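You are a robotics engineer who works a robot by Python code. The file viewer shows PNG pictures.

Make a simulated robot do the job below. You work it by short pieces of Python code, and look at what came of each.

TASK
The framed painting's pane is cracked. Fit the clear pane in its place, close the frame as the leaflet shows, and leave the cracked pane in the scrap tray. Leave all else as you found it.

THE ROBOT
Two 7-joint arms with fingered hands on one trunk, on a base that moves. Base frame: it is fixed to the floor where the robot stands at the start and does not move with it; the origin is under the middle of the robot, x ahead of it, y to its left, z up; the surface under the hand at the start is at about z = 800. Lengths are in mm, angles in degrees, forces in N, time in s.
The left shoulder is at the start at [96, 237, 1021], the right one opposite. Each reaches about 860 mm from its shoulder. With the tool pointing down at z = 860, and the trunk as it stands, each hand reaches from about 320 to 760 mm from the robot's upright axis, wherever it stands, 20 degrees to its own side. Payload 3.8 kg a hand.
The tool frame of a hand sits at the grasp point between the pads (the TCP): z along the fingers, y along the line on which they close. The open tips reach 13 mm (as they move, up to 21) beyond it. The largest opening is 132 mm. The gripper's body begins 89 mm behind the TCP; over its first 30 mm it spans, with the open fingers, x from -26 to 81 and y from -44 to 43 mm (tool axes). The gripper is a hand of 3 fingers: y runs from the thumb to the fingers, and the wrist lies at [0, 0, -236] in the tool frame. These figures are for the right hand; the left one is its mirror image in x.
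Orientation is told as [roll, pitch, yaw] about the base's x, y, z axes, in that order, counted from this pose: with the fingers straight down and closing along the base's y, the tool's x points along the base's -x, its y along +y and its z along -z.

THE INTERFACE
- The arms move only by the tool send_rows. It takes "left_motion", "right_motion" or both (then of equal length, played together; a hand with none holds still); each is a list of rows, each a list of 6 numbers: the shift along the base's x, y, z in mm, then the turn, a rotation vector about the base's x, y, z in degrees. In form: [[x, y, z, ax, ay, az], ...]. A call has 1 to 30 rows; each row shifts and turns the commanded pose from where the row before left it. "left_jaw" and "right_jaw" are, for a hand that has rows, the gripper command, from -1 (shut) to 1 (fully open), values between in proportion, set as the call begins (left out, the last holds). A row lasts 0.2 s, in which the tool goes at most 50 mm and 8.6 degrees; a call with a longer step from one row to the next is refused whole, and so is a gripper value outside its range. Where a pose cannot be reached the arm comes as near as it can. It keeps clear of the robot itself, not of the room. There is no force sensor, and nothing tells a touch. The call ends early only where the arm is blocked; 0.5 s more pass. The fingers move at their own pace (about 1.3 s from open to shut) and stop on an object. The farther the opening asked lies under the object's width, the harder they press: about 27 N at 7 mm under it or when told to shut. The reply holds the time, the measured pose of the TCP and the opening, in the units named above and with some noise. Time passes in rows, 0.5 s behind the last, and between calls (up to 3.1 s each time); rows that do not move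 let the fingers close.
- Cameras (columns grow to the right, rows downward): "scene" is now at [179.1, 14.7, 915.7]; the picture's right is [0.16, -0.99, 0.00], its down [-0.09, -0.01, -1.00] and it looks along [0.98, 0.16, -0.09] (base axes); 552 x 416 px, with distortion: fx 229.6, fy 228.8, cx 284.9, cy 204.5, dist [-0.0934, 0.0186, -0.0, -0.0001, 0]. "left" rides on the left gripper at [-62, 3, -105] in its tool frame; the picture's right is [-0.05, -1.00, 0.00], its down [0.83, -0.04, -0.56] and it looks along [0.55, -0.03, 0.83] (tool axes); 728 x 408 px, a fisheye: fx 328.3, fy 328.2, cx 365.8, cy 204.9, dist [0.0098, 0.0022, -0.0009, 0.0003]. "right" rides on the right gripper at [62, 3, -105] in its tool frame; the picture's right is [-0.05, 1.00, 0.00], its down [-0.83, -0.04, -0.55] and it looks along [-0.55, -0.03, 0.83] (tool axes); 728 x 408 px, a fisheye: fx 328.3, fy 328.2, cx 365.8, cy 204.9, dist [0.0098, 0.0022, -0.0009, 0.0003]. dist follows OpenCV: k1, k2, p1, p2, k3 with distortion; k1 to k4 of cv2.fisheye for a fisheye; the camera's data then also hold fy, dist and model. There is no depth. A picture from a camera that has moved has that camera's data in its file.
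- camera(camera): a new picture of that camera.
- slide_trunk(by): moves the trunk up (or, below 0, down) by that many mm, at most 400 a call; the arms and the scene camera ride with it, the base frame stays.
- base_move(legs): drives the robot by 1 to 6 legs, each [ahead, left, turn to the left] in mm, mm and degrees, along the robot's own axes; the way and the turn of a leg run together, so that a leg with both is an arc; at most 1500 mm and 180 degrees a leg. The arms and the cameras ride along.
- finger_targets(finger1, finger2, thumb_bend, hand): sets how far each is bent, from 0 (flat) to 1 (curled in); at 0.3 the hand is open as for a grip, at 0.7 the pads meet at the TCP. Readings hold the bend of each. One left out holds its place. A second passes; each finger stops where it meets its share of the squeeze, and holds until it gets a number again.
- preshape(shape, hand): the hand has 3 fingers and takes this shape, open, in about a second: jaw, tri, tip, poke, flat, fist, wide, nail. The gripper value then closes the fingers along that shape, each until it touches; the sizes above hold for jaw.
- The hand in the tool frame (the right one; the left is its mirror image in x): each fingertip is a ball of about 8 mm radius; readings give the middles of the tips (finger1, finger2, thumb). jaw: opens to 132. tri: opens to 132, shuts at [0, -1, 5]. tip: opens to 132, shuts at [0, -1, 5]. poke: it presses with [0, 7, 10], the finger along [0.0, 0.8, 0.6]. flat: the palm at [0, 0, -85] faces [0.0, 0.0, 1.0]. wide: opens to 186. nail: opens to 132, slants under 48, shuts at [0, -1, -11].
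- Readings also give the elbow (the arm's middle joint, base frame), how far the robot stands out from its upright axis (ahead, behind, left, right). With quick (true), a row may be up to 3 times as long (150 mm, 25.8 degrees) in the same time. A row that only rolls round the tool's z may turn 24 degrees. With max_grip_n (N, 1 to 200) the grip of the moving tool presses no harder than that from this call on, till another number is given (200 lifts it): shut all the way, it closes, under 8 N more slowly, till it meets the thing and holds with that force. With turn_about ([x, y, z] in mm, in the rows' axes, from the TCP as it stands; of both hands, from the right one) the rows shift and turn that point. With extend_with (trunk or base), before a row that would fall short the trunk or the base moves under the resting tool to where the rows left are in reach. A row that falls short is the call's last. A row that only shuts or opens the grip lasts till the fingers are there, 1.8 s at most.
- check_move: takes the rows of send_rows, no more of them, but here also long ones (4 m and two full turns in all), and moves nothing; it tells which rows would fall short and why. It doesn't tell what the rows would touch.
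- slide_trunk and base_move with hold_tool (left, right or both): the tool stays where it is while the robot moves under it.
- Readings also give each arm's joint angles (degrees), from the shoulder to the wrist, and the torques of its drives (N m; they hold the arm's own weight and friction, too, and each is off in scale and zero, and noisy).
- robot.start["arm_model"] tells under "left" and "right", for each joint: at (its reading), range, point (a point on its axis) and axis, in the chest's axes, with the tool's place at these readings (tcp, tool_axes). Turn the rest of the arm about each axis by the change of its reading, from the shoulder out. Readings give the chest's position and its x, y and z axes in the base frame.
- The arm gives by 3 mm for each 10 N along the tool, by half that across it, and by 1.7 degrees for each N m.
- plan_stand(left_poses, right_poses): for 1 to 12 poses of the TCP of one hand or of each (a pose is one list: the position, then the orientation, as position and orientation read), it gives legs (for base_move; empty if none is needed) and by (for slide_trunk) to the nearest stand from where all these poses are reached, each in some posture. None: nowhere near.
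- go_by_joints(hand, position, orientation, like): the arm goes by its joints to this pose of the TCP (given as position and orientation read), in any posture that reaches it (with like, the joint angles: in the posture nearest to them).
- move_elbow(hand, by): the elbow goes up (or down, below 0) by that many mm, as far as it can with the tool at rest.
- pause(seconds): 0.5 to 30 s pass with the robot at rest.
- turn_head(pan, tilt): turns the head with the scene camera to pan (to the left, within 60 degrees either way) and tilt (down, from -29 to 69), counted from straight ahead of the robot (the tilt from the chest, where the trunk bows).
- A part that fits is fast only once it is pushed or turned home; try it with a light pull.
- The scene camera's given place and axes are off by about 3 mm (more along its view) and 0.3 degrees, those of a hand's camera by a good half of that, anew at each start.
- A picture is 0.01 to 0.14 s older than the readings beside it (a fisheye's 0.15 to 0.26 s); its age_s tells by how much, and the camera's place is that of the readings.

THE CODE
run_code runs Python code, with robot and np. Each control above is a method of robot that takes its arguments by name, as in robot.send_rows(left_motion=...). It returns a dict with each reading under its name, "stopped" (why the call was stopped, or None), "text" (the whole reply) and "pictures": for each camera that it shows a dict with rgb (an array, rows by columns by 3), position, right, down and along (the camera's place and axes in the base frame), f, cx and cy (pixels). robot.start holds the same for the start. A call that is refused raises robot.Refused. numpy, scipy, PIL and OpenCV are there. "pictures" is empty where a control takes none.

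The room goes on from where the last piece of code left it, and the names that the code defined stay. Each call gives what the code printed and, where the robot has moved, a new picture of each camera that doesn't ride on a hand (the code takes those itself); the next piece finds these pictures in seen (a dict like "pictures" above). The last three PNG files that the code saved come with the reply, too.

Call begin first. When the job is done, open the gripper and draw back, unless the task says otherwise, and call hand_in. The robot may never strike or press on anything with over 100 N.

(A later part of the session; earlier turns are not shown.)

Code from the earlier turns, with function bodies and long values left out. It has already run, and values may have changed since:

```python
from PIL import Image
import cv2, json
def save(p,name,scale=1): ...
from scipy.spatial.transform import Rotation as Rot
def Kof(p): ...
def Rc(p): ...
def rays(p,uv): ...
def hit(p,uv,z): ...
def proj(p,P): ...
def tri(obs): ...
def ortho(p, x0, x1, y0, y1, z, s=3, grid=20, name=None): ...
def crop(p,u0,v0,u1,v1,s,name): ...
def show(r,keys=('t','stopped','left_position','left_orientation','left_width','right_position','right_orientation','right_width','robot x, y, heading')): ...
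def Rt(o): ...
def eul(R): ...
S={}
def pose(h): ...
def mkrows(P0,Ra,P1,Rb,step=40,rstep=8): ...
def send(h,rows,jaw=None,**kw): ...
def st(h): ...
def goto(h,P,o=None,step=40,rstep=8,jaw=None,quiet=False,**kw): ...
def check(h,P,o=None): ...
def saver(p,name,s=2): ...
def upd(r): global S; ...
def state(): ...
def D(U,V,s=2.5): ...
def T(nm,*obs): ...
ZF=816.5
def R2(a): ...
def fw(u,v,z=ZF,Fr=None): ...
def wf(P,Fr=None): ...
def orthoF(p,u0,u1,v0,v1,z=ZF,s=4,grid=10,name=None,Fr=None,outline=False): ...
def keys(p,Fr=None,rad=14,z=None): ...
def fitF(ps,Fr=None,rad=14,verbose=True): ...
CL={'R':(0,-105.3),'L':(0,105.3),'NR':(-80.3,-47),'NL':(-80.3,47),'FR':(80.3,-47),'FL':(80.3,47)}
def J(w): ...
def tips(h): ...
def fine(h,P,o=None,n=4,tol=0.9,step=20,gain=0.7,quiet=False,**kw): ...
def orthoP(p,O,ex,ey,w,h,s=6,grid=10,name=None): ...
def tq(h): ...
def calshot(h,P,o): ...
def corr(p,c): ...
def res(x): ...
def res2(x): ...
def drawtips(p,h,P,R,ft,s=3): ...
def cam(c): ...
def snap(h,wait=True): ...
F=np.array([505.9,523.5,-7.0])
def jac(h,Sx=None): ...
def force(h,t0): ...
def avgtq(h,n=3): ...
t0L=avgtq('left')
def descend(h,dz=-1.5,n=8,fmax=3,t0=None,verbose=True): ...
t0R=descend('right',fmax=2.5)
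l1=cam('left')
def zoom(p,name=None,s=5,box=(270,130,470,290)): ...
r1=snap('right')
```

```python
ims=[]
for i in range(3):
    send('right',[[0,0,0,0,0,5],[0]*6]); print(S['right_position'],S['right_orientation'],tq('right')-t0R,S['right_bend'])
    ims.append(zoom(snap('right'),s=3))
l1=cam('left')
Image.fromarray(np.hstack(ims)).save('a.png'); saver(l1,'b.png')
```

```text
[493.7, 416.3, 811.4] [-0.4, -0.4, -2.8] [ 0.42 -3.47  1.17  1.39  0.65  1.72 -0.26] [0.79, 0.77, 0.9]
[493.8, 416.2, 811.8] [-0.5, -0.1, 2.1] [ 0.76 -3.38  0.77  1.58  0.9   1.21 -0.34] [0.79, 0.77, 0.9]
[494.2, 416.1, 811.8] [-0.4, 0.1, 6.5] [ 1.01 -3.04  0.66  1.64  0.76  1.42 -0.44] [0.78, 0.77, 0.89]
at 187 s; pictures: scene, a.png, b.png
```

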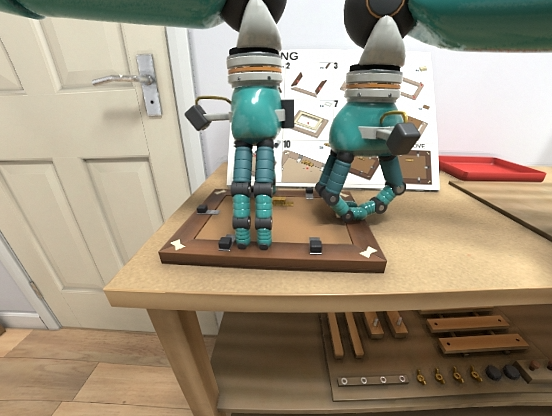

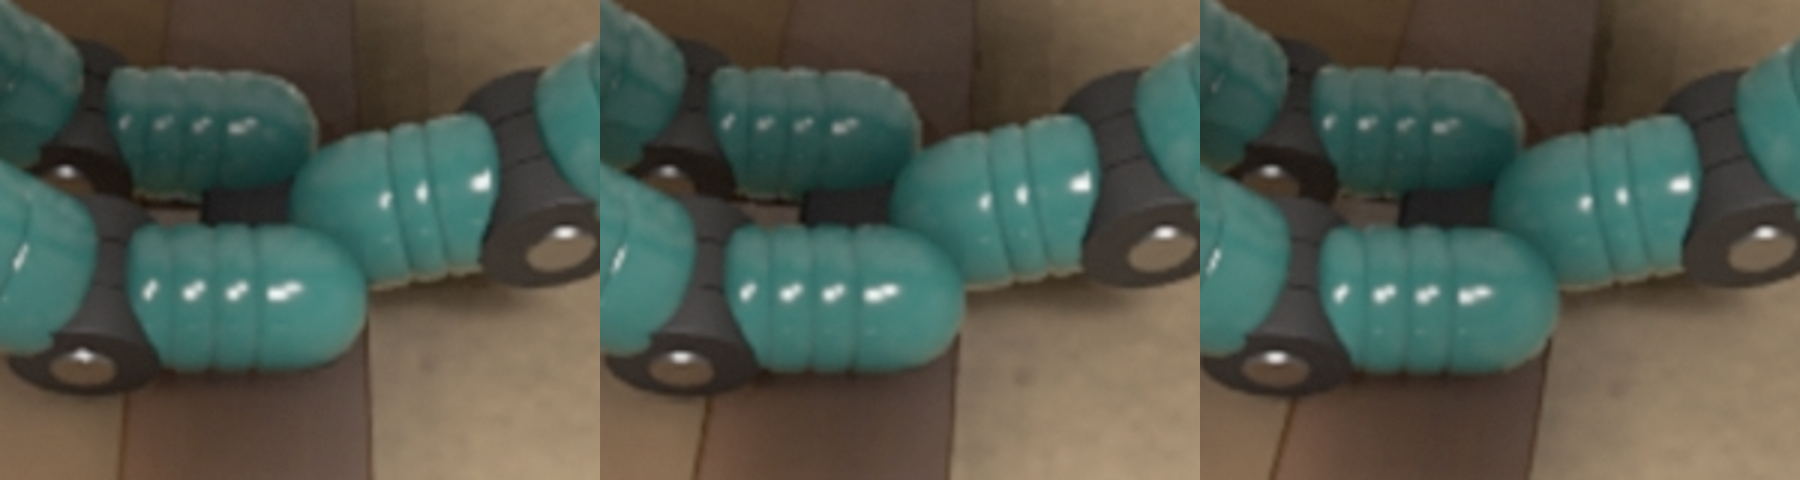

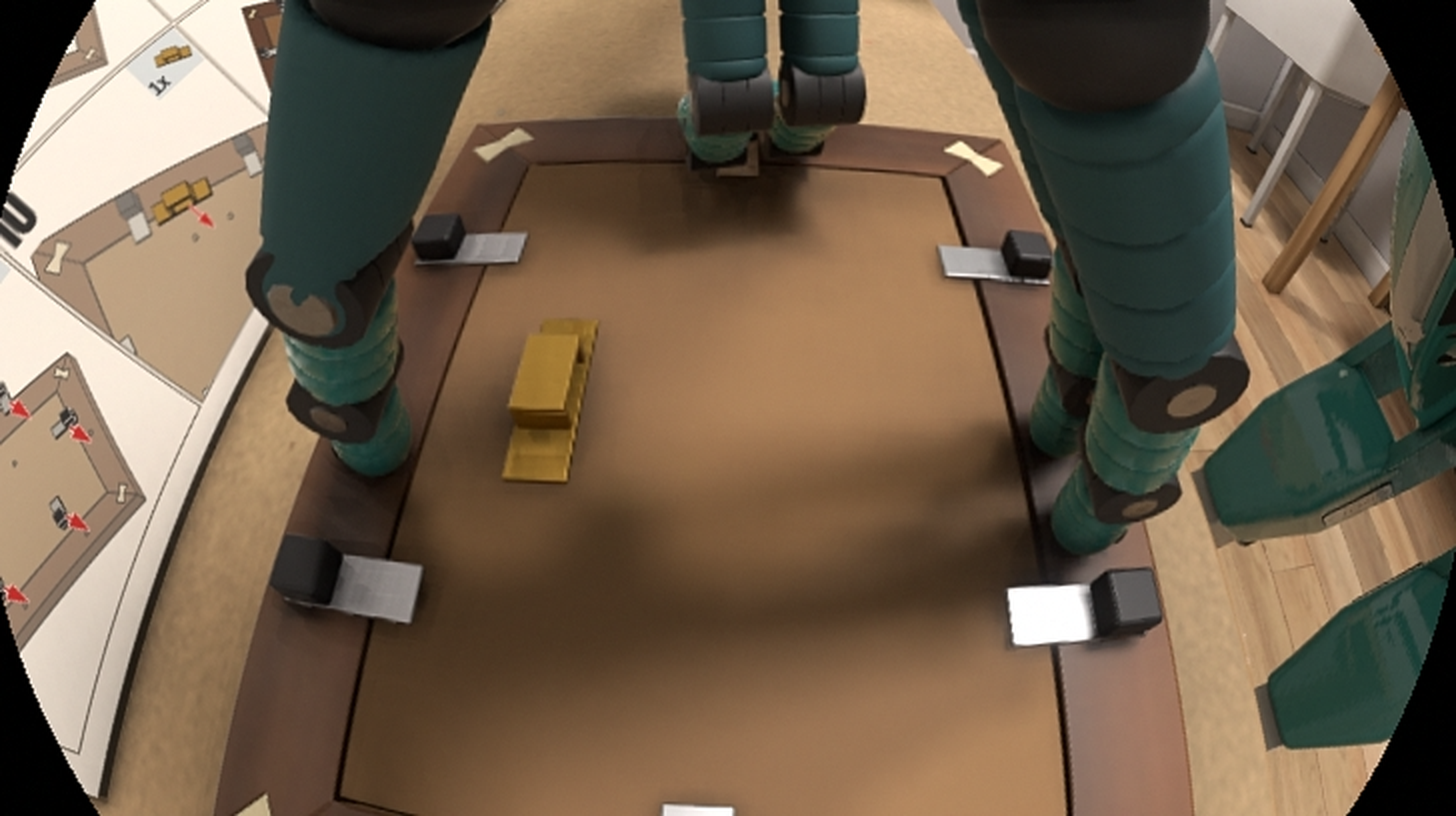

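```python
send('right',[[0,0,0,0,0,-5]]*3+[[0]*6])
send('right',[[0]*6],jaw=J(20)); state()
send('right',[[0,0,10,0,0,0]]*6+[[0]*6]); st('right')
def ft(h,**kw):
    r=upd(robot.finger_targets(hand=h,**kw)); print(kw,r[h+'_fingertips'],r[h+'_bend'],r[h+'_width'],r[h+'_shape']); return r
ft('right',finger1=0.69,finger2=0.5,thumb_bend=0.53)
a=zoom(snap('right'),s=3,box=(220,100,520,320))
ft('right',finger1=0.66,finger2=0.5,thumb_bend=0.66)
b=zoom(snap('right'),s=3,box=(220,100,520,320))
Image.fromarray(np.hstack([a,b])).save('a.png')
```

```text
right 191.6 [492.0, 420.9, 873.4] [-0.2, 0.1, -7.0] w 20.2 q [97.5, 51.9, -62.8, 109.1, 87.1, -95.9, -8.2] elb [386.8, 140.9, 1081.2]
{'finger1': 0.69, 'finger2': 0.5, 'thumb_bend': 0.53} [[12.0, 0.3, -6.4], [-12.0, 29.3, 0.2], [0.0, -26.8, -3.3]] [0.76, 0.58, 0.54] 15.2 fingers
{'finger1': 0.66, 'finger2': 0.5, 'thumb_bend': 0.66} [[11.8, 14.0, 4.7], [-12.3, 41.1, 4.8], [0.3, -15.4, 3.9]] [0.66, 0.5, 0.65] 17.3 fingers
at 195 s; pictures: scene, a.png
```

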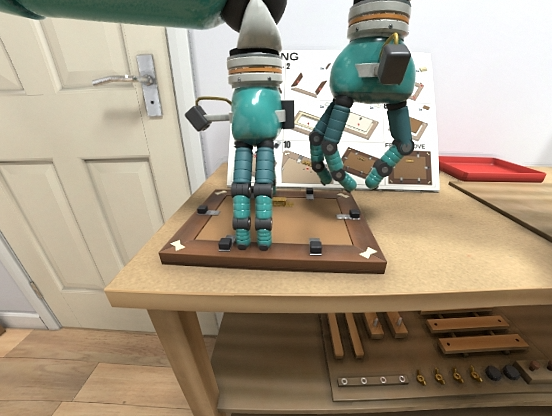

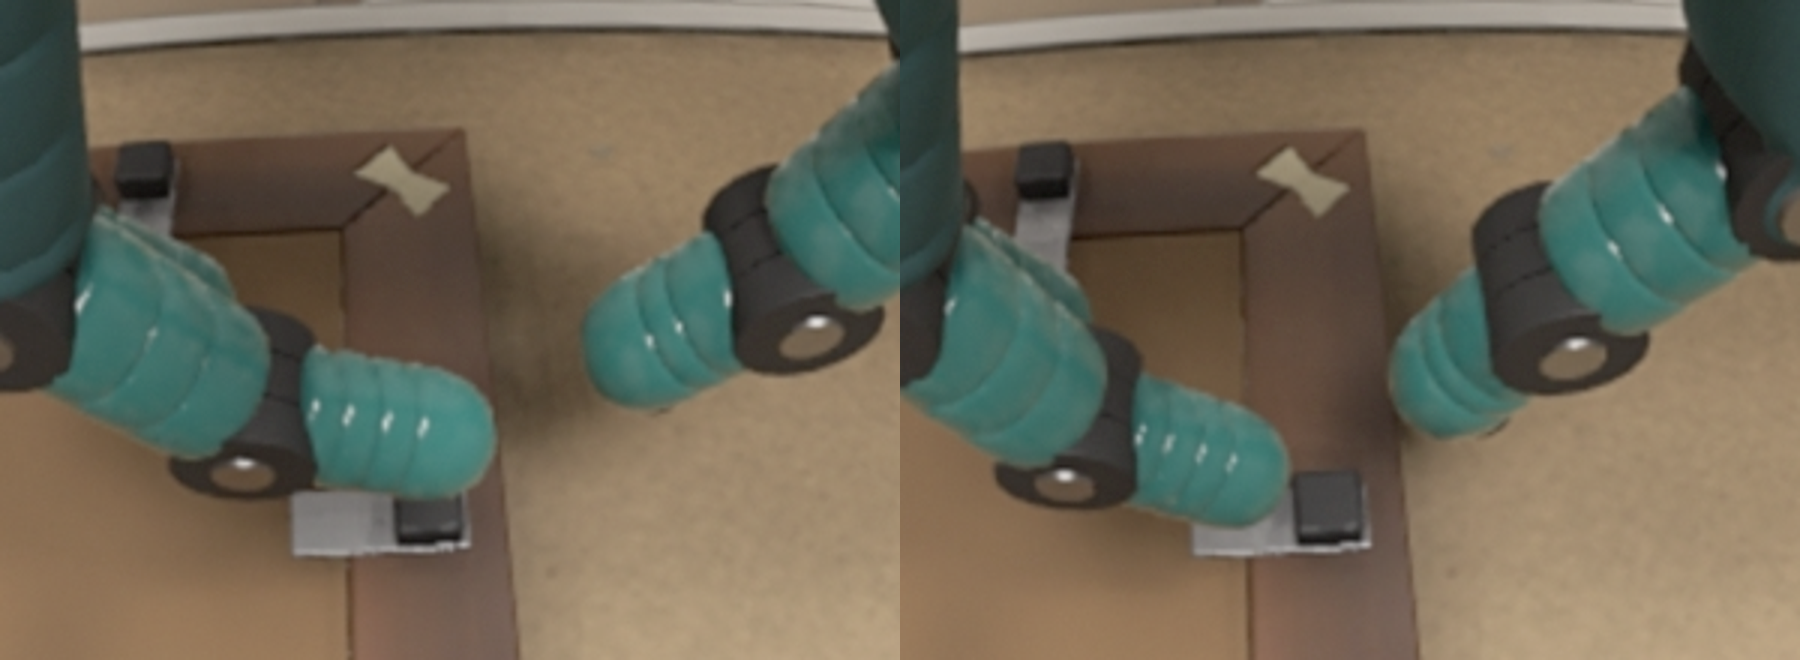

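```python
def knobfit(p,c,ang,zb=None,rng=5,name=None):
    # c: guess xy; returns xy of knob centre
    zb=ZF-0.5 if zb is None else zb
    s=4
    cu=proj(p,np.r_[c[:2],zb+5])[0]; u0=int(cu[0])-45; v0=int(cu[1])-45
    im=cv2.resize(cv2.copyMakeBorder(p['rgb'],60,60,60,60,0)[v0+60:v0+150,u0+60:u0+150],None,fx=s,fy=s,interpolation=cv2.INTER_CUBIC).astype(float)
    Rr,G,B=im[...,0],im[...,1],im[...,2]; V=im.mean(2)
    teal=(G>Rr*1.18+3)
    k=((Rr-B)<0.16*V+2)&(V<88)&~teal
    w=np.where(teal,0,np.where(k,1,-1.))
    box=np.array([[a,b,z] for a in(-5.5,5.5) for b in(-5.5,5.5) for z in(1.5,9.7)]); box[:,:2]=box[:,:2]@R2(ang).T
    def hull(d):
        uv=(proj(p,box+np.r_[c[0]+d[0],c[1]+d[1],zb])-[u0,v0]+.5)*s-.5
        return cv2.convexHull(np.round(uv*8).astype(np.int32))
    def sc(d):
        m=np.zeros(w.shape,np.uint8); cv2.fillConvexPoly(m,hull(d),1,shift=3); return w[m>0].sum()/m.sum()
    best=max(((sc((a,b)),a,b) for a in np.arange(-rng,rng+.1,1) for b in np.arange(-rng,rng+.1,1)))
    cand=[(sc((a,b)),a,b) for a in best[1]+np.arange(-1,1.1,.2) for b in best[2]+np.arange(-1,1.1,.2)]
    mx=max(cand)[0]; d=np.mean([x[1:] for x in cand if x[0]>mx-0.015],0)
    vis=(255*(np.clip(im,0,255)/255)**.7).astype(np.uint8).copy(); cv2.polylines(vis,[hull(d)],True,(255,255,0),1,shift=3)
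    vis=np.hstack([vis[::-1,::-1],np.repeat(((w+1)*127).astype(np.uint8)[::-1,::-1,None],3,2)])
    if name: Image.fromarray(vis).save(name)
    return np.array(c[:2])+d,mx,vis
def tcp_for(h,knob,yaw,sx,z):
    return np.r_[knob[:2],z]-Rt([0,0,yaw])@np.array([sx*6,-0.4,0])
upd(robot.preshape(shape='nail',hand='right'))
yaw=F[2]+115.8
goto('right',tcp_for('right',fw(*CL['R']),yaw,-1,870),[0,0,yaw],jaw=J(30))
fine('right',tcp_for('right',fw(*CL['R']),yaw,-1,828),[0,0,yaw])
r1=snap('right'); zoom(r1,'a.png')
kn,sc,_=knobfit(r1,fw(*CL['R']),F[2],name='b.png'); print(kn,wf(kn),sc)
```

```text
right 199.3 [496.3, 413.0, 870.3] [0.2, 0.0, 108.4] w 30.1 q [97.4, 52.9, -63.8, 108.4, 87.3, -94.7, -125.2] elb [381.7, 135.6, 1087.1]
right 201.5 [494.2, 413.6, 828.6] [0.1, 0.1, 108.4] w 30.1 q [93.5, 51.7, -66.1, 108.4, 82.5, -91.5, -125.4] elb [380.4, 137.9, 1060.0]
[493.37 424.92] [ -0.43 -99.37] 0.686030428769018
at 202 s; pictures: scene, a.png, b.png
```

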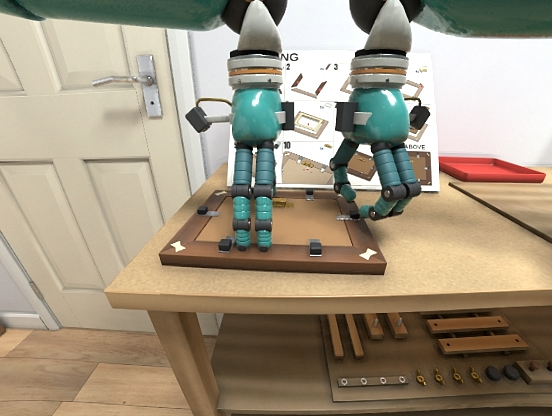

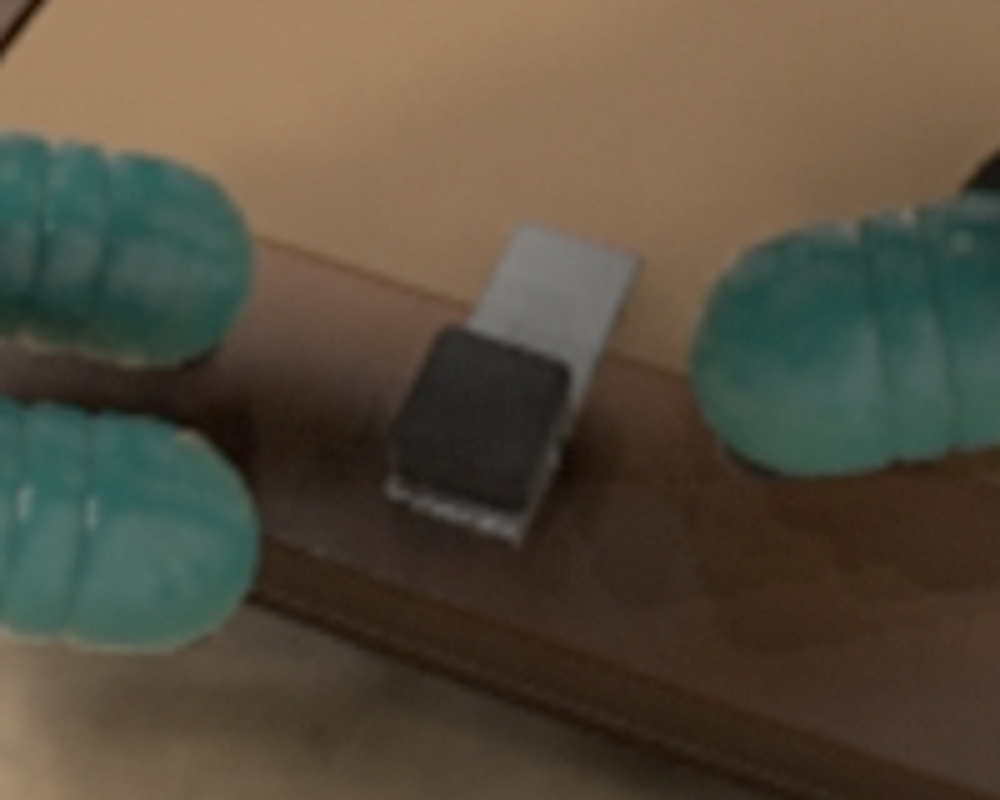

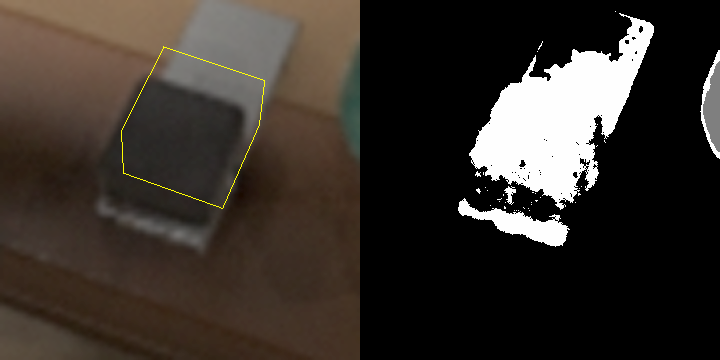

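```python
def knobfit(p,c,ang,zb=None,rng=5,name=None,fitang=False):
    # ang: direction of tongue (deg, base). returns xy of knob centre
    zb=ZF-0.7 if zb is None else zb
    s=3;hw=75
    cu=proj(p,np.r_[c[:2]+R2(ang)@[8,0],zb+3])[0]; u0=int(cu[0])-hw; v0=int(cu[1])-hw
    im=cv2.resize(cv2.copyMakeBorder(p['rgb'],99,99,99,99,0)[v0+99:v0+99+2*hw,u0+99:u0+99+2*hw],None,fx=s,fy=s,interpolation=cv2.INTER_CUBIC).astype(float)
    sm=cv2.GaussianBlur(im,(0,0),1.5)
    Rr,G,B=sm[...,0],sm[...,1],sm[...,2]; V=sm.mean(2)+1
    teal=(G>Rr*1.15+3)
    w=np.where(teal,0,np.clip((0.26-(Rr-B)/V)/0.1,-1,1))
    bx=[np.array([[a,b,z] for a in(-5.6,5.6) for b in(-5.6,5.6) for z in(1.5,9.7)]),np.array([[a,b,z] for a in(-6.1,24.3) for b in(-6,6) for z in(0,1.5)])]
    def hulls(d):
        o=[]
        for b in bx:
            b=b.copy(); b[:,:2]=b[:,:2]@R2(ang+d[2]).T
            uv=(proj(p,b+np.r_[c[0]+d[0],c[1]+d[1],zb])-[u0,v0]+.5)*s-.5
            o.append(cv2.convexHull(np.round(uv*8).astype(np.int32)))
        return o
    def sc(d):
        m=np.zeros(w.shape,np.uint8)
        for h_ in hulls(d): cv2.fillConvexPoly(m,h_,1,shift=3)
        return w[m>0].sum()/m.sum()
    angs=np.arange(-12,12.1,4) if fitang else [0]
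    best=max(((sc((a,b,t)),a,b,t) for a in np.arange(-rng,rng+.1,1) for b in np.arange(-rng,rng+.1,1) for t in angs))
    angs=best[3]+np.arange(-3,3.1,1) if fitang else [0]
    cand=[(sc((a,b,t)),a,b,t) for a in best[1]+np.arange(-1,1.1,.25) for b in best[2]+np.arange(-1,1.1,.25) for t in angs]
    mx=max(cand)[0]; d=np.mean([x[1:] for x in cand if x[0]>mx-0.01],0)
    vis=(255*(np.clip(im,0,255)/255)**.7).astype(np.uint8).copy(); cv2.polylines(vis,hulls(d),True,(255,255,0),1,shift=3)
    vis=np.ascontiguousarray(vis[::-1,::-1])
    if name: Image.fromarray(vis).save(name)
    return np.r_[np.array(c[:2])+d[:2],ang+d[2]],mx,vis
kn,sc,vis=knobfit(r1,fw(*CL['R']),F[2]+90); print(kn,wf(kn),sc); Image.fromarray(vis).resize((900,900)).save('b.png')
```

```text
[492.19 421.03  83.  ] [  -1.12 -103.37] 0.5548049591344054
at 202 s; pictures: b.png
```

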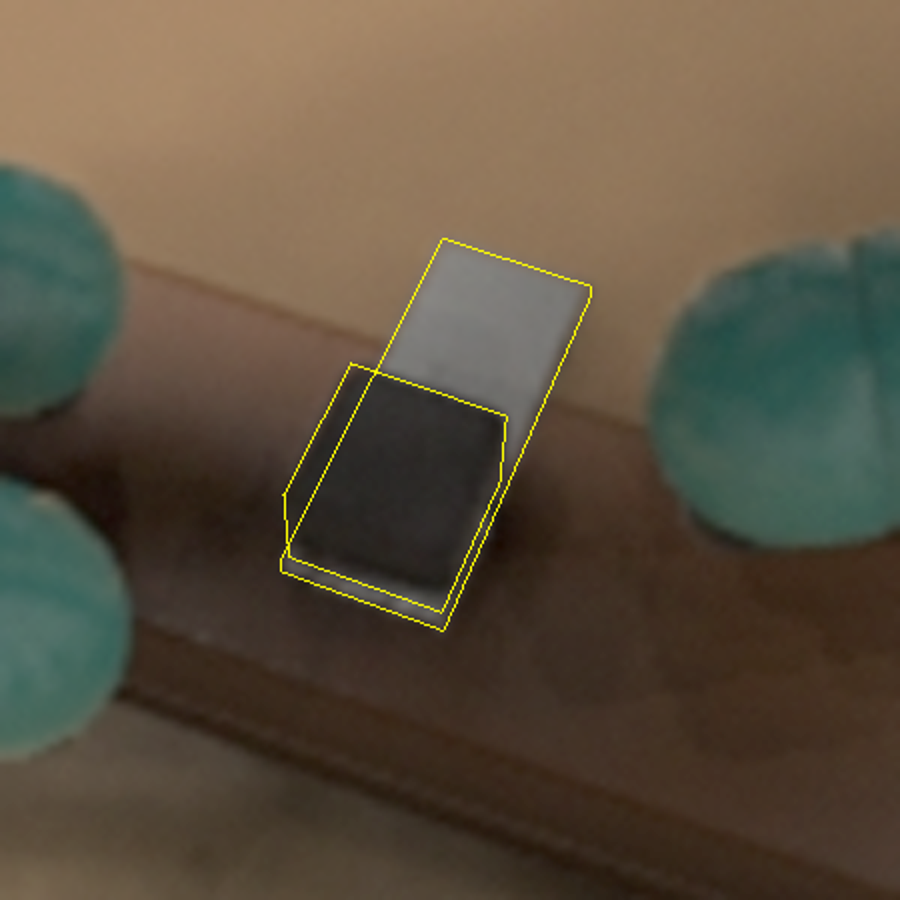

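```python
send('right',[[0]*6],jaw=J(18)); 
fine('right',tcp_for('right',kn,yaw,-1,817),[0,0,yaw],step=6,n=5)
t0R=descend('right',dz=-1.2,fmax=1.5)
print(tips('right'), tcp_for('right',kn,yaw,-1,813))
a=zoom(snap('right'),s=4)
send('right',[[0]*6],jaw=-1,max_grip_n=20); state(); st('right'); print(tips('right'),S['right_fingertips'],force('right',t0R))
b=zoom(snap('right'),s=4); Image.fromarray(np.hstack([a,b])).save('a.png')
```

```text
right 206.8 [494.9, 413.9, 816.5] [0.0, 0.1, 108.6] w 17.1 q [93.8, 52.0, -68.0, 108.4, 81.9, -89.7, -125.2] elb [381.7, 138.1, 1058.8]
[493.9, 412.7, 815.4] [-0.14 -0.15  0.77]
[493.4, 413.5, 814.9] [0.02 0.28 0.49]
[495.3, 414.4, 813.5] [ 0.2   0.1  -0.05]
[494.8, 414.6, 813.2] [0.65 0.42 0.85]
[494.6, 414.7, 812.1] [-0.05  0.09  3.3 ]
[[482.6 398.5 823.5]
 [474.9 421.2 823.2]
 [511.  420.5 823.9]] [493.75 415.23 813.  ]
right 212.7 [494.6, 414.7, 812.0] [-0.1, 0.1, 108.6] w 4.9 q [93.4, 51.7, -68.2, 108.2, 81.4, -89.3, -125.2] elb [381.2, 136.7, 1055.9]
[[494.2 402.  826.7]
 [480.6 422.7 823.2]
 [507.4 419.3 824. ]] [[11.9, 4.4, -14.7], [-12.0, 10.7, -11.2], [-0.3, -13.6, -12.0]] [1.56 0.01 2.51]
at 213 s; pictures: scene, a.png
```

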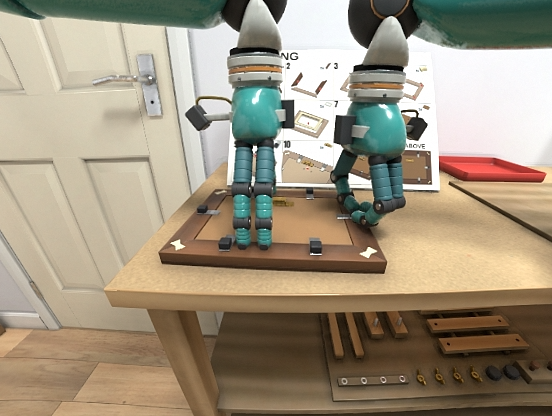

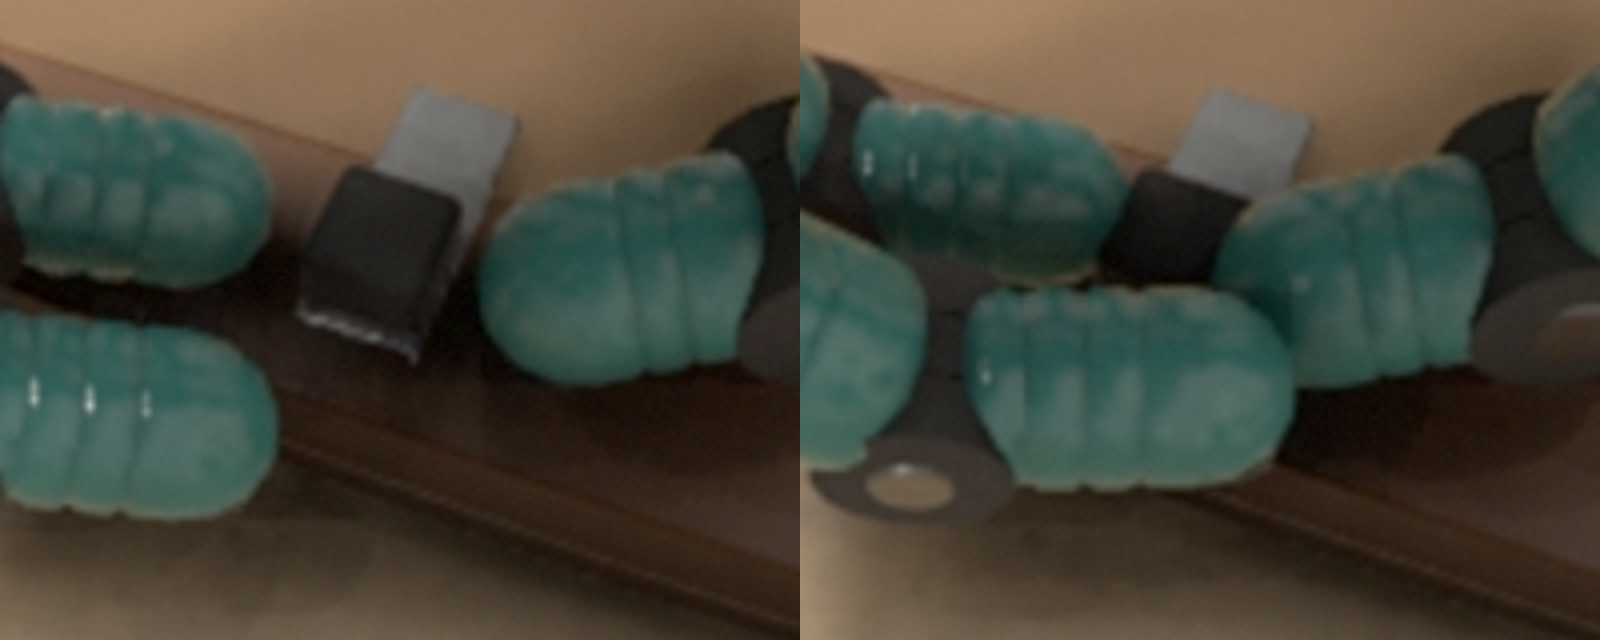

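```python
ims=[]
for i in range(6):
    send('right',[[0,0,1.5,0,0,0],[0]*6]); print(S['right_position'],S['right_fingertips'],force('right',t0R),force('left',t0L))
    if i in(2,5):
        state(); ims.append(np.hstack([zoom(cam('right'),s=4),zoom(cam('left'),s=8,box=(315,30,415,110))]))
Image.fromarray(np.vstack(ims)).save('a.png')
```

```text
[494.7, 414.4, 813.8] [[12.3, -1.5, -14.8], [-11.6, 12.1, -9.8], [-0.3, -11.3, -9.8]] [ 1.91 -0.12  2.85] [-0.43  0.87 14.06]
[494.6, 414.4, 814.3] [[12.3, -1.5, -14.8], [-11.6, 12.1, -9.8], [-0.3, -11.3, -9.8]] [ 1.88  0.1  -0.53] [-0.56  0.52 13.33]
[494.8, 413.5, 815.3] [[12.3, -1.5, -14.8], [-12.3, 12.5, -9.2], [-0.3, -11.3, -9.8]] [ 2.32  1.01 -4.2 ] [-0.63  0.86 13.28]
[494.0, 412.8, 816.8] [[11.6, -1.1, -13.7], [-12.3, 12.5, -9.2], [-0.2, -11.5, -9.9]] [ 2.08  2.68 -5.02] [-0.91  0.51 14.28]
[493.7, 413.7, 819.5] [[11.6, -1.1, -13.7], [-12.7, 11.1, -9.5], [0.6, -8.6, -11.9]] [-1.69 -0.11  0.59] [-1.57  0.85 13.57]
[494.4, 414.0, 820.9] [[11.6, -1.1, -13.7], [-12.7, 11.1, -9.5], [0.3, -9.0, -10.5]] [-1.49  0.14 -0.44] [-1.25  0.96 13.62]
at 219 s; pictures: scene, a.png
```

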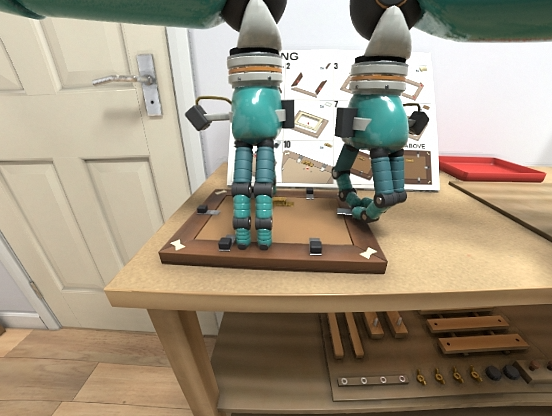

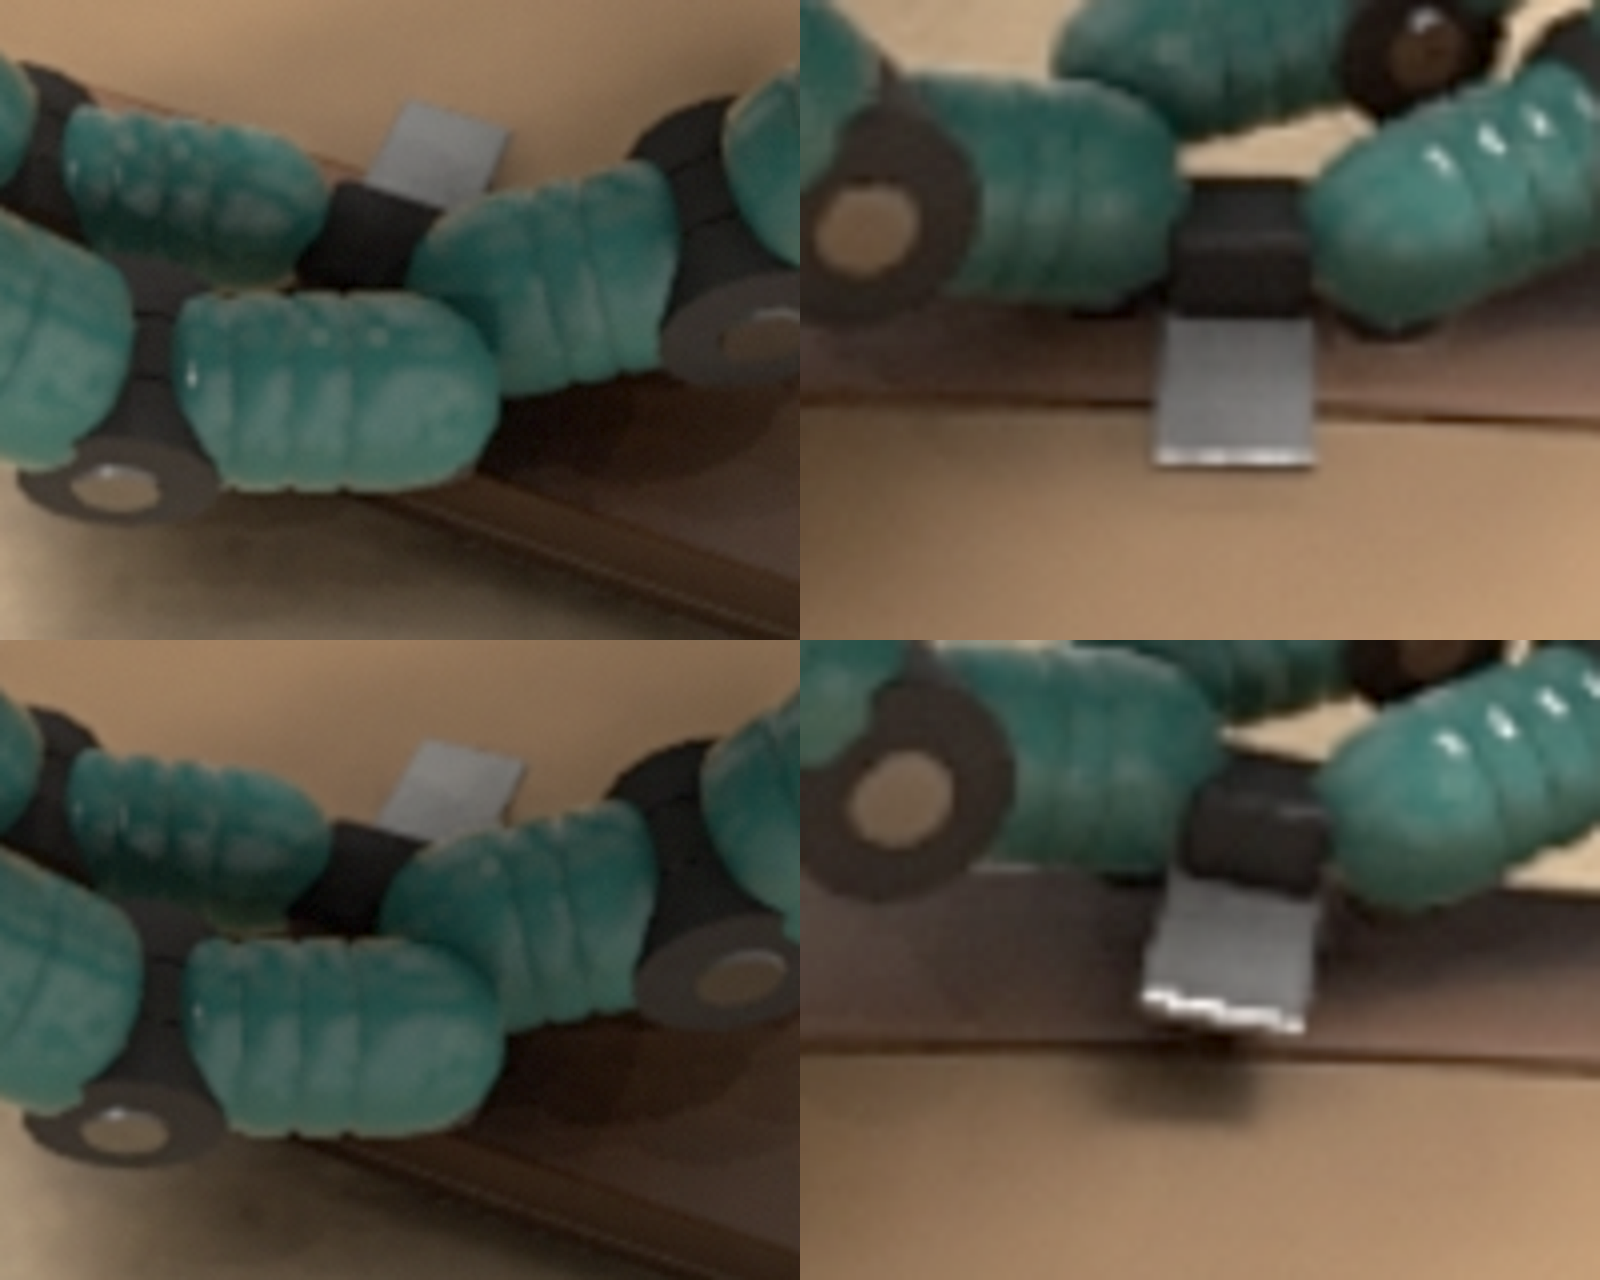

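```python
def multi(c,n=6):
    ps=[cam(c) for i in range(n)]; p=dict(ps[-1]); p['rgb']=np.mean([q['rgb'] for q in ps],0).astype(np.uint8); return p
ps=multi('scene'); u=proj(ps,np.r_[kn[:2],825])[0].astype(int); print(u)
crop(ps,u[0]-35,u[1]-25,u[0]+35,u[1]+25,14,'a.png')
zoom(multi('left'),'b.png',s=12,box=(315,20,415,100))
print(S['t'])
```

```text
[353 213]
219.3
at 219 s; pictures: a.png, b.png
```

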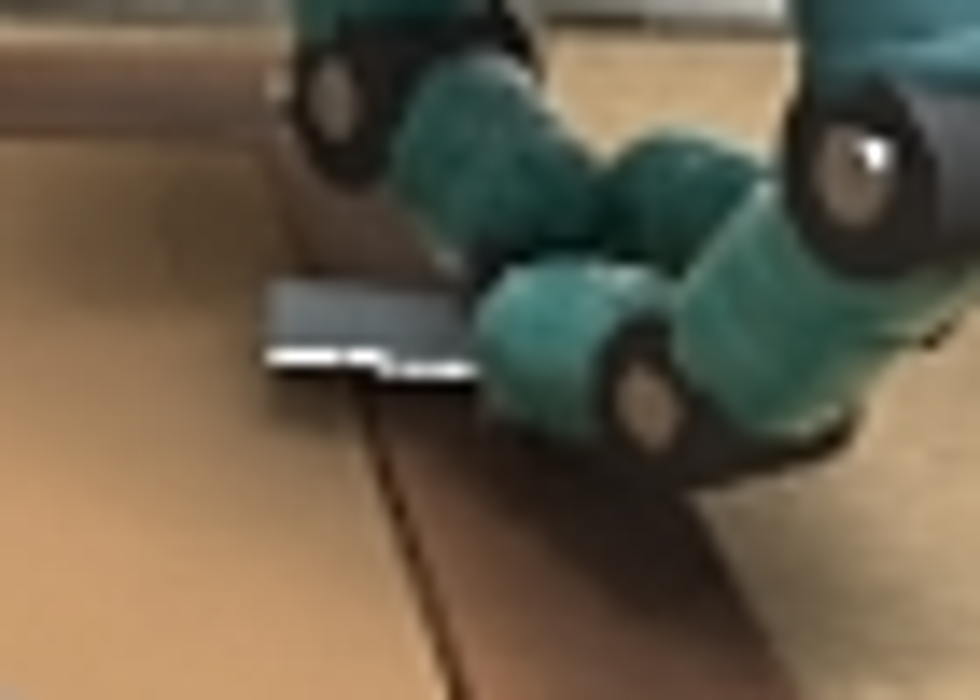

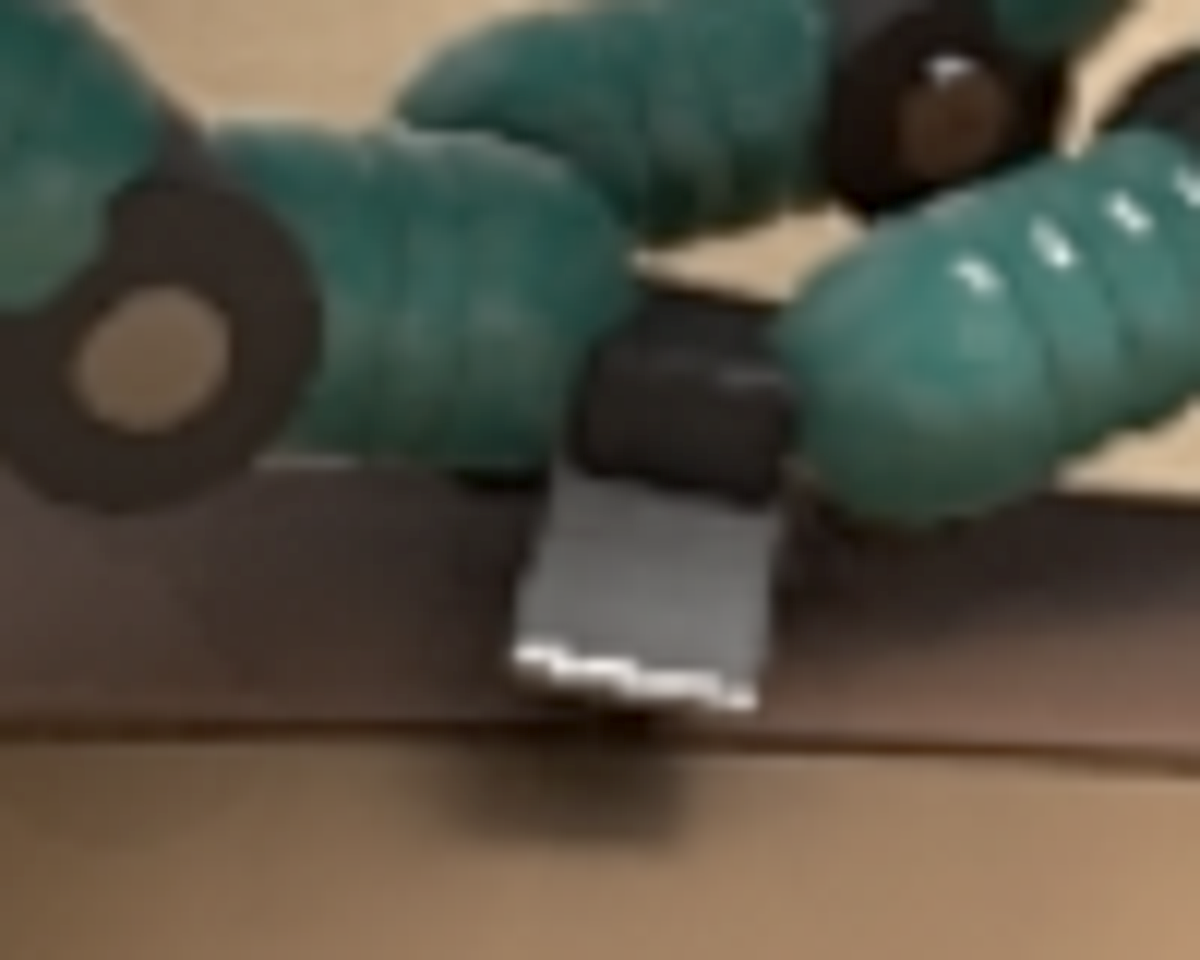

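```python
send('right',[[0,0,3,0,0,0]]*4+[[0,0,8,0,0,0]]*3+[[0]*6]); st('right'); print(S['right_fingertips'])
rh=multi('right',3); lh=multi('left',3)
Image.fromarray(np.hstack([zoom(rh,s=4),zoom(lh,s=8,box=(315,20,415,100))])).save('a.png')
send('left',[[0,0,10,0,0,0]]*3+[[0,15,15,0,0,0]]*3)
Rl=Rot.from_euler('x',-45,degrees=True).as_matrix()@Rt([0,0,85])
goto('left',[500,540,880],Rl,step=30)
goto('right',[494,440,915],step=15)
goto('left',[500,475,875],Rl,step=20)
state(); pl=multi('left',4); saver(pl,'b.png'); print(S['right_fingertips'],tips('right'),pl['position'])
```

```text
right 221.3 [493.6, 415.0, 856.7] [-0.2, -0.4, 108.5] w 0.1 q [96.9, 53.1, -65.0, 109.2, 86.2, -92.9, -124.8] elb [381.9, 131.9, 1077.1]
[[11.6, -1.1, -13.7], [-12.7, 11.1, -9.5], [0.3, -9.0, -10.5]]
left 224.6 [501.4, 537.9, 880.4] [-4.8, 44.6, 83.2] w 131.0 q [81.4, 64.5, -57.6, 115.0, -81.3, 49.6, 58.9] elb [373.9, 975.6, 1047.3]
right 226.0 [494.6, 443.2, 915.8] [-0.1, -0.4, 108.5] w 0.1 q [103.3, 49.7, -62.0, 106.8, 91.8, -98.3, -121.9] elb [397.5, 162.5, 1104.7]
left 227.4 [501.1, 474.5, 876.0] [-5.2, 44.5, 82.8] w 131.0 q [86.5, 54.7, -61.8, 111.5, -89.5, 48.9, 67.9] elb [404.3, 927.4, 1037.2]
[[11.7, -2.6, -14.1], [-12.7, 11.1, -9.5], [-0.1, -10.1, -9.9]] [[500.7 432.6 929.6]
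 [479.9 451.5 925.2]
 [504.1 446.2 925.5]] [501.99 591.54 907.09]
at 228 s; pictures: scene, a.png, b.png
```

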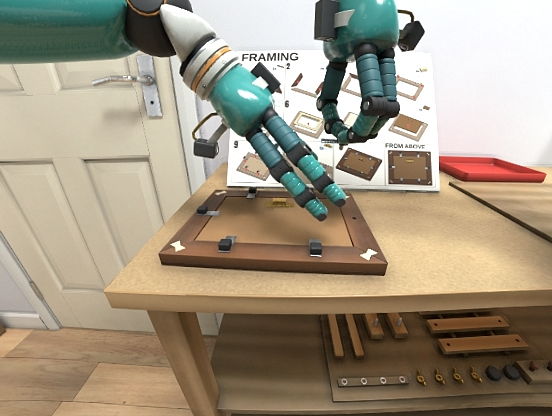

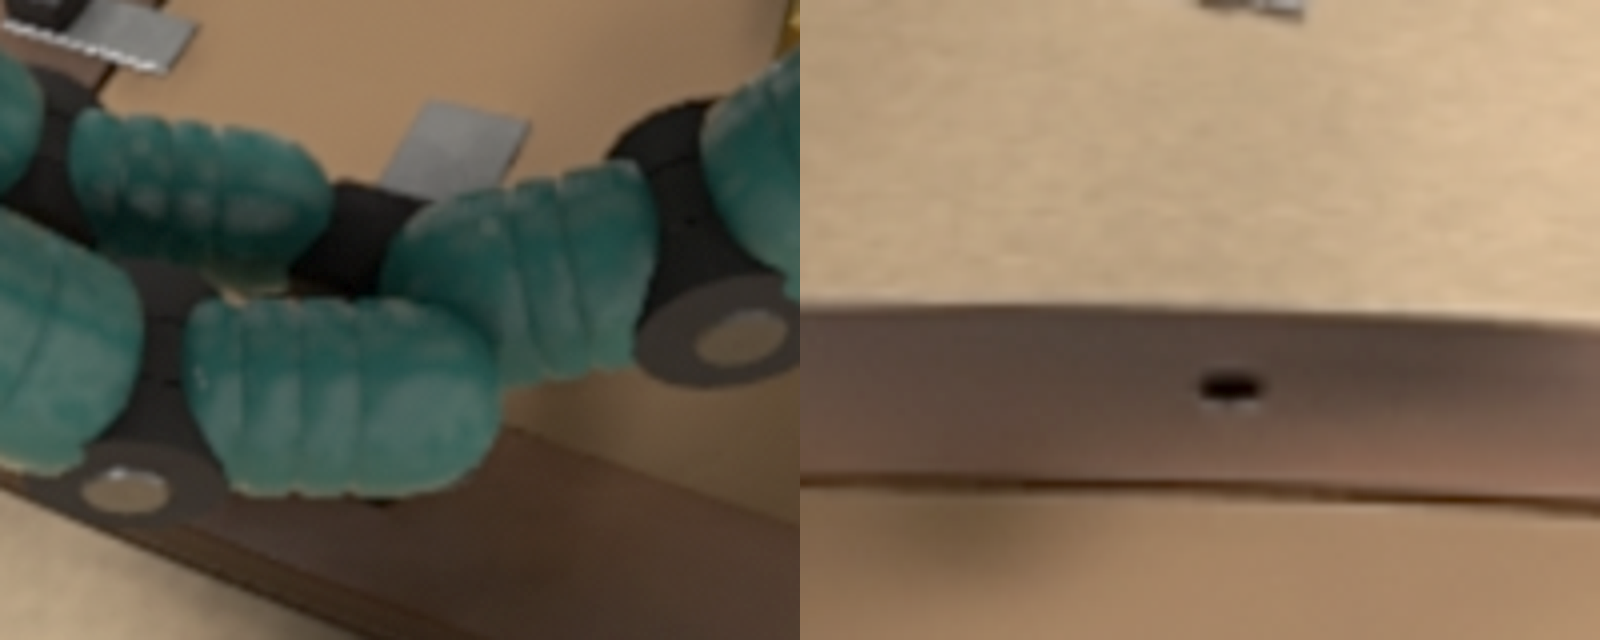

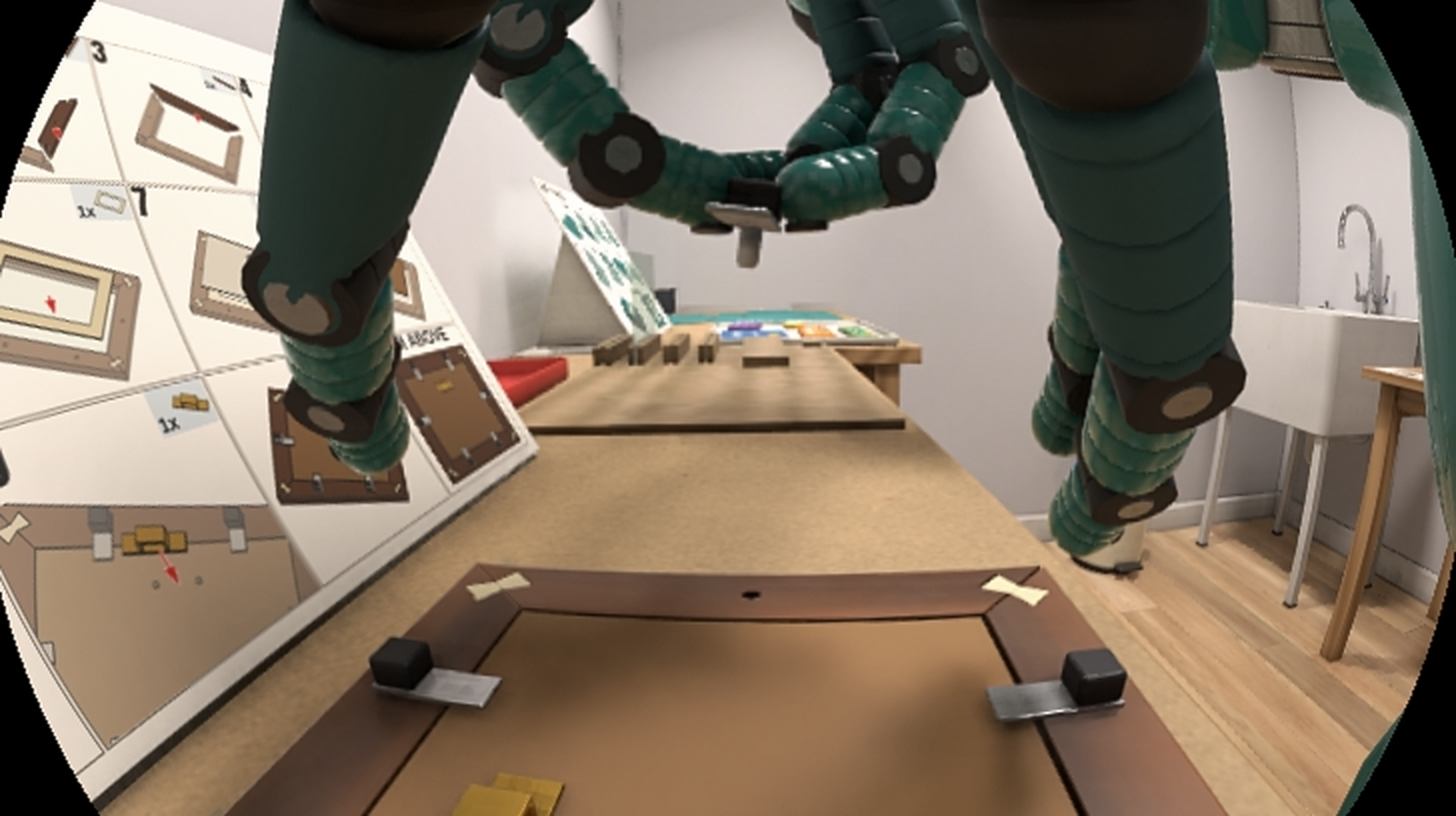

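```python
P,R=pose('right')
orthoP(pl,[492,449,920],[-1,0,0],[0,0,1],60,40,s=20,grid=5,name='a.png')
orthoF(lh,-20,20,-125,-85,z=816,s=20,grid=5,name='b.png');
print(fitF([lh]))
```

```text
[None, [78.7, -102.4, 148.7], None, [-78.4, -102.5, 158.4]]
[506.1  524.41  -6.97]
at 228 s; pictures: a.png, b.png
```

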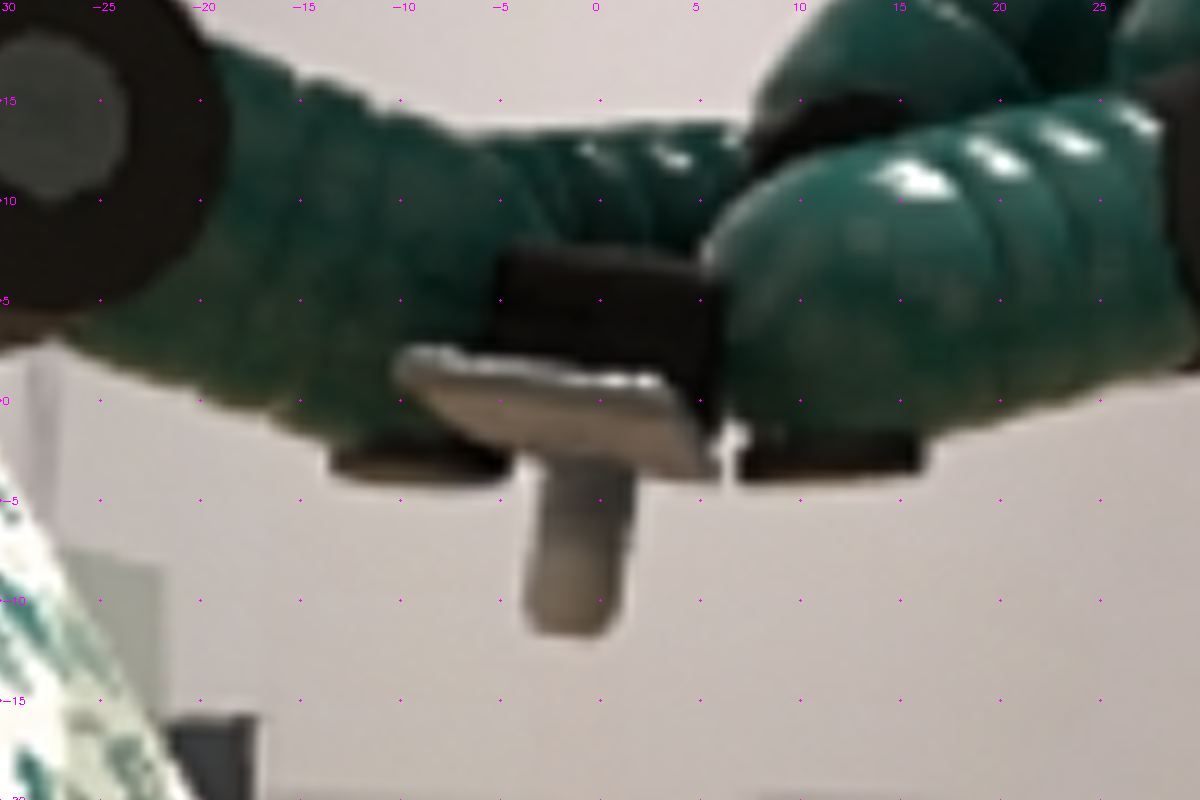

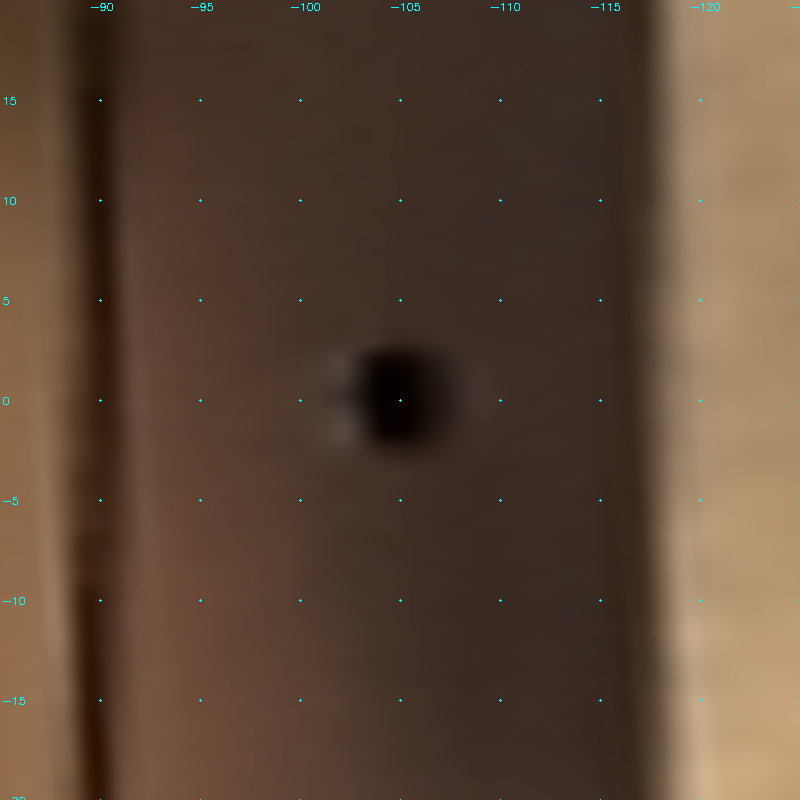

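```python
PR1=(pl,)+pose('right')
goto('left',[500,500,875],Rl,step=20)
goto('right',[494,440,915],[0,0,26],rstep=6)
state(); pl2=multi('left',4); PR2=(pl2,)+pose('right'); print(S['right_fingertips'],tips('right'))
orthoP(pl2,[500,443,920],[-1,0,0],[0,0,1],60,40,s=20,grid=5,name='a.png')
zoom(multi('right',3),'b.png')
```

```text
left 228.6 [500.4, 501.1, 875.6] [-5.4, 45.1, 82.2] w 131.0 q [83.7, 58.7, -60.1, 113.1, -86.2, 48.5, 63.1] elb [389.9, 950.0, 1037.6]
right 231.9 [493.6, 438.3, 912.9] [0.3, 0.0, 26.3] w 0.1 q [104.1, 50.7, -63.5, 107.2, 92.4, -97.0, -39.8] elb [397.2, 158.8, 1110.6]
[[11.7, -2.6, -14.1], [-12.7, 11.1, -9.5], [-0.1, -10.1, -9.9]] [[484.4 430.7 927.1]
 [500.2 453.8 922.6]
 [498.3 429.2 922.8]]
at 232 s; pictures: scene, a.png, b.png
```

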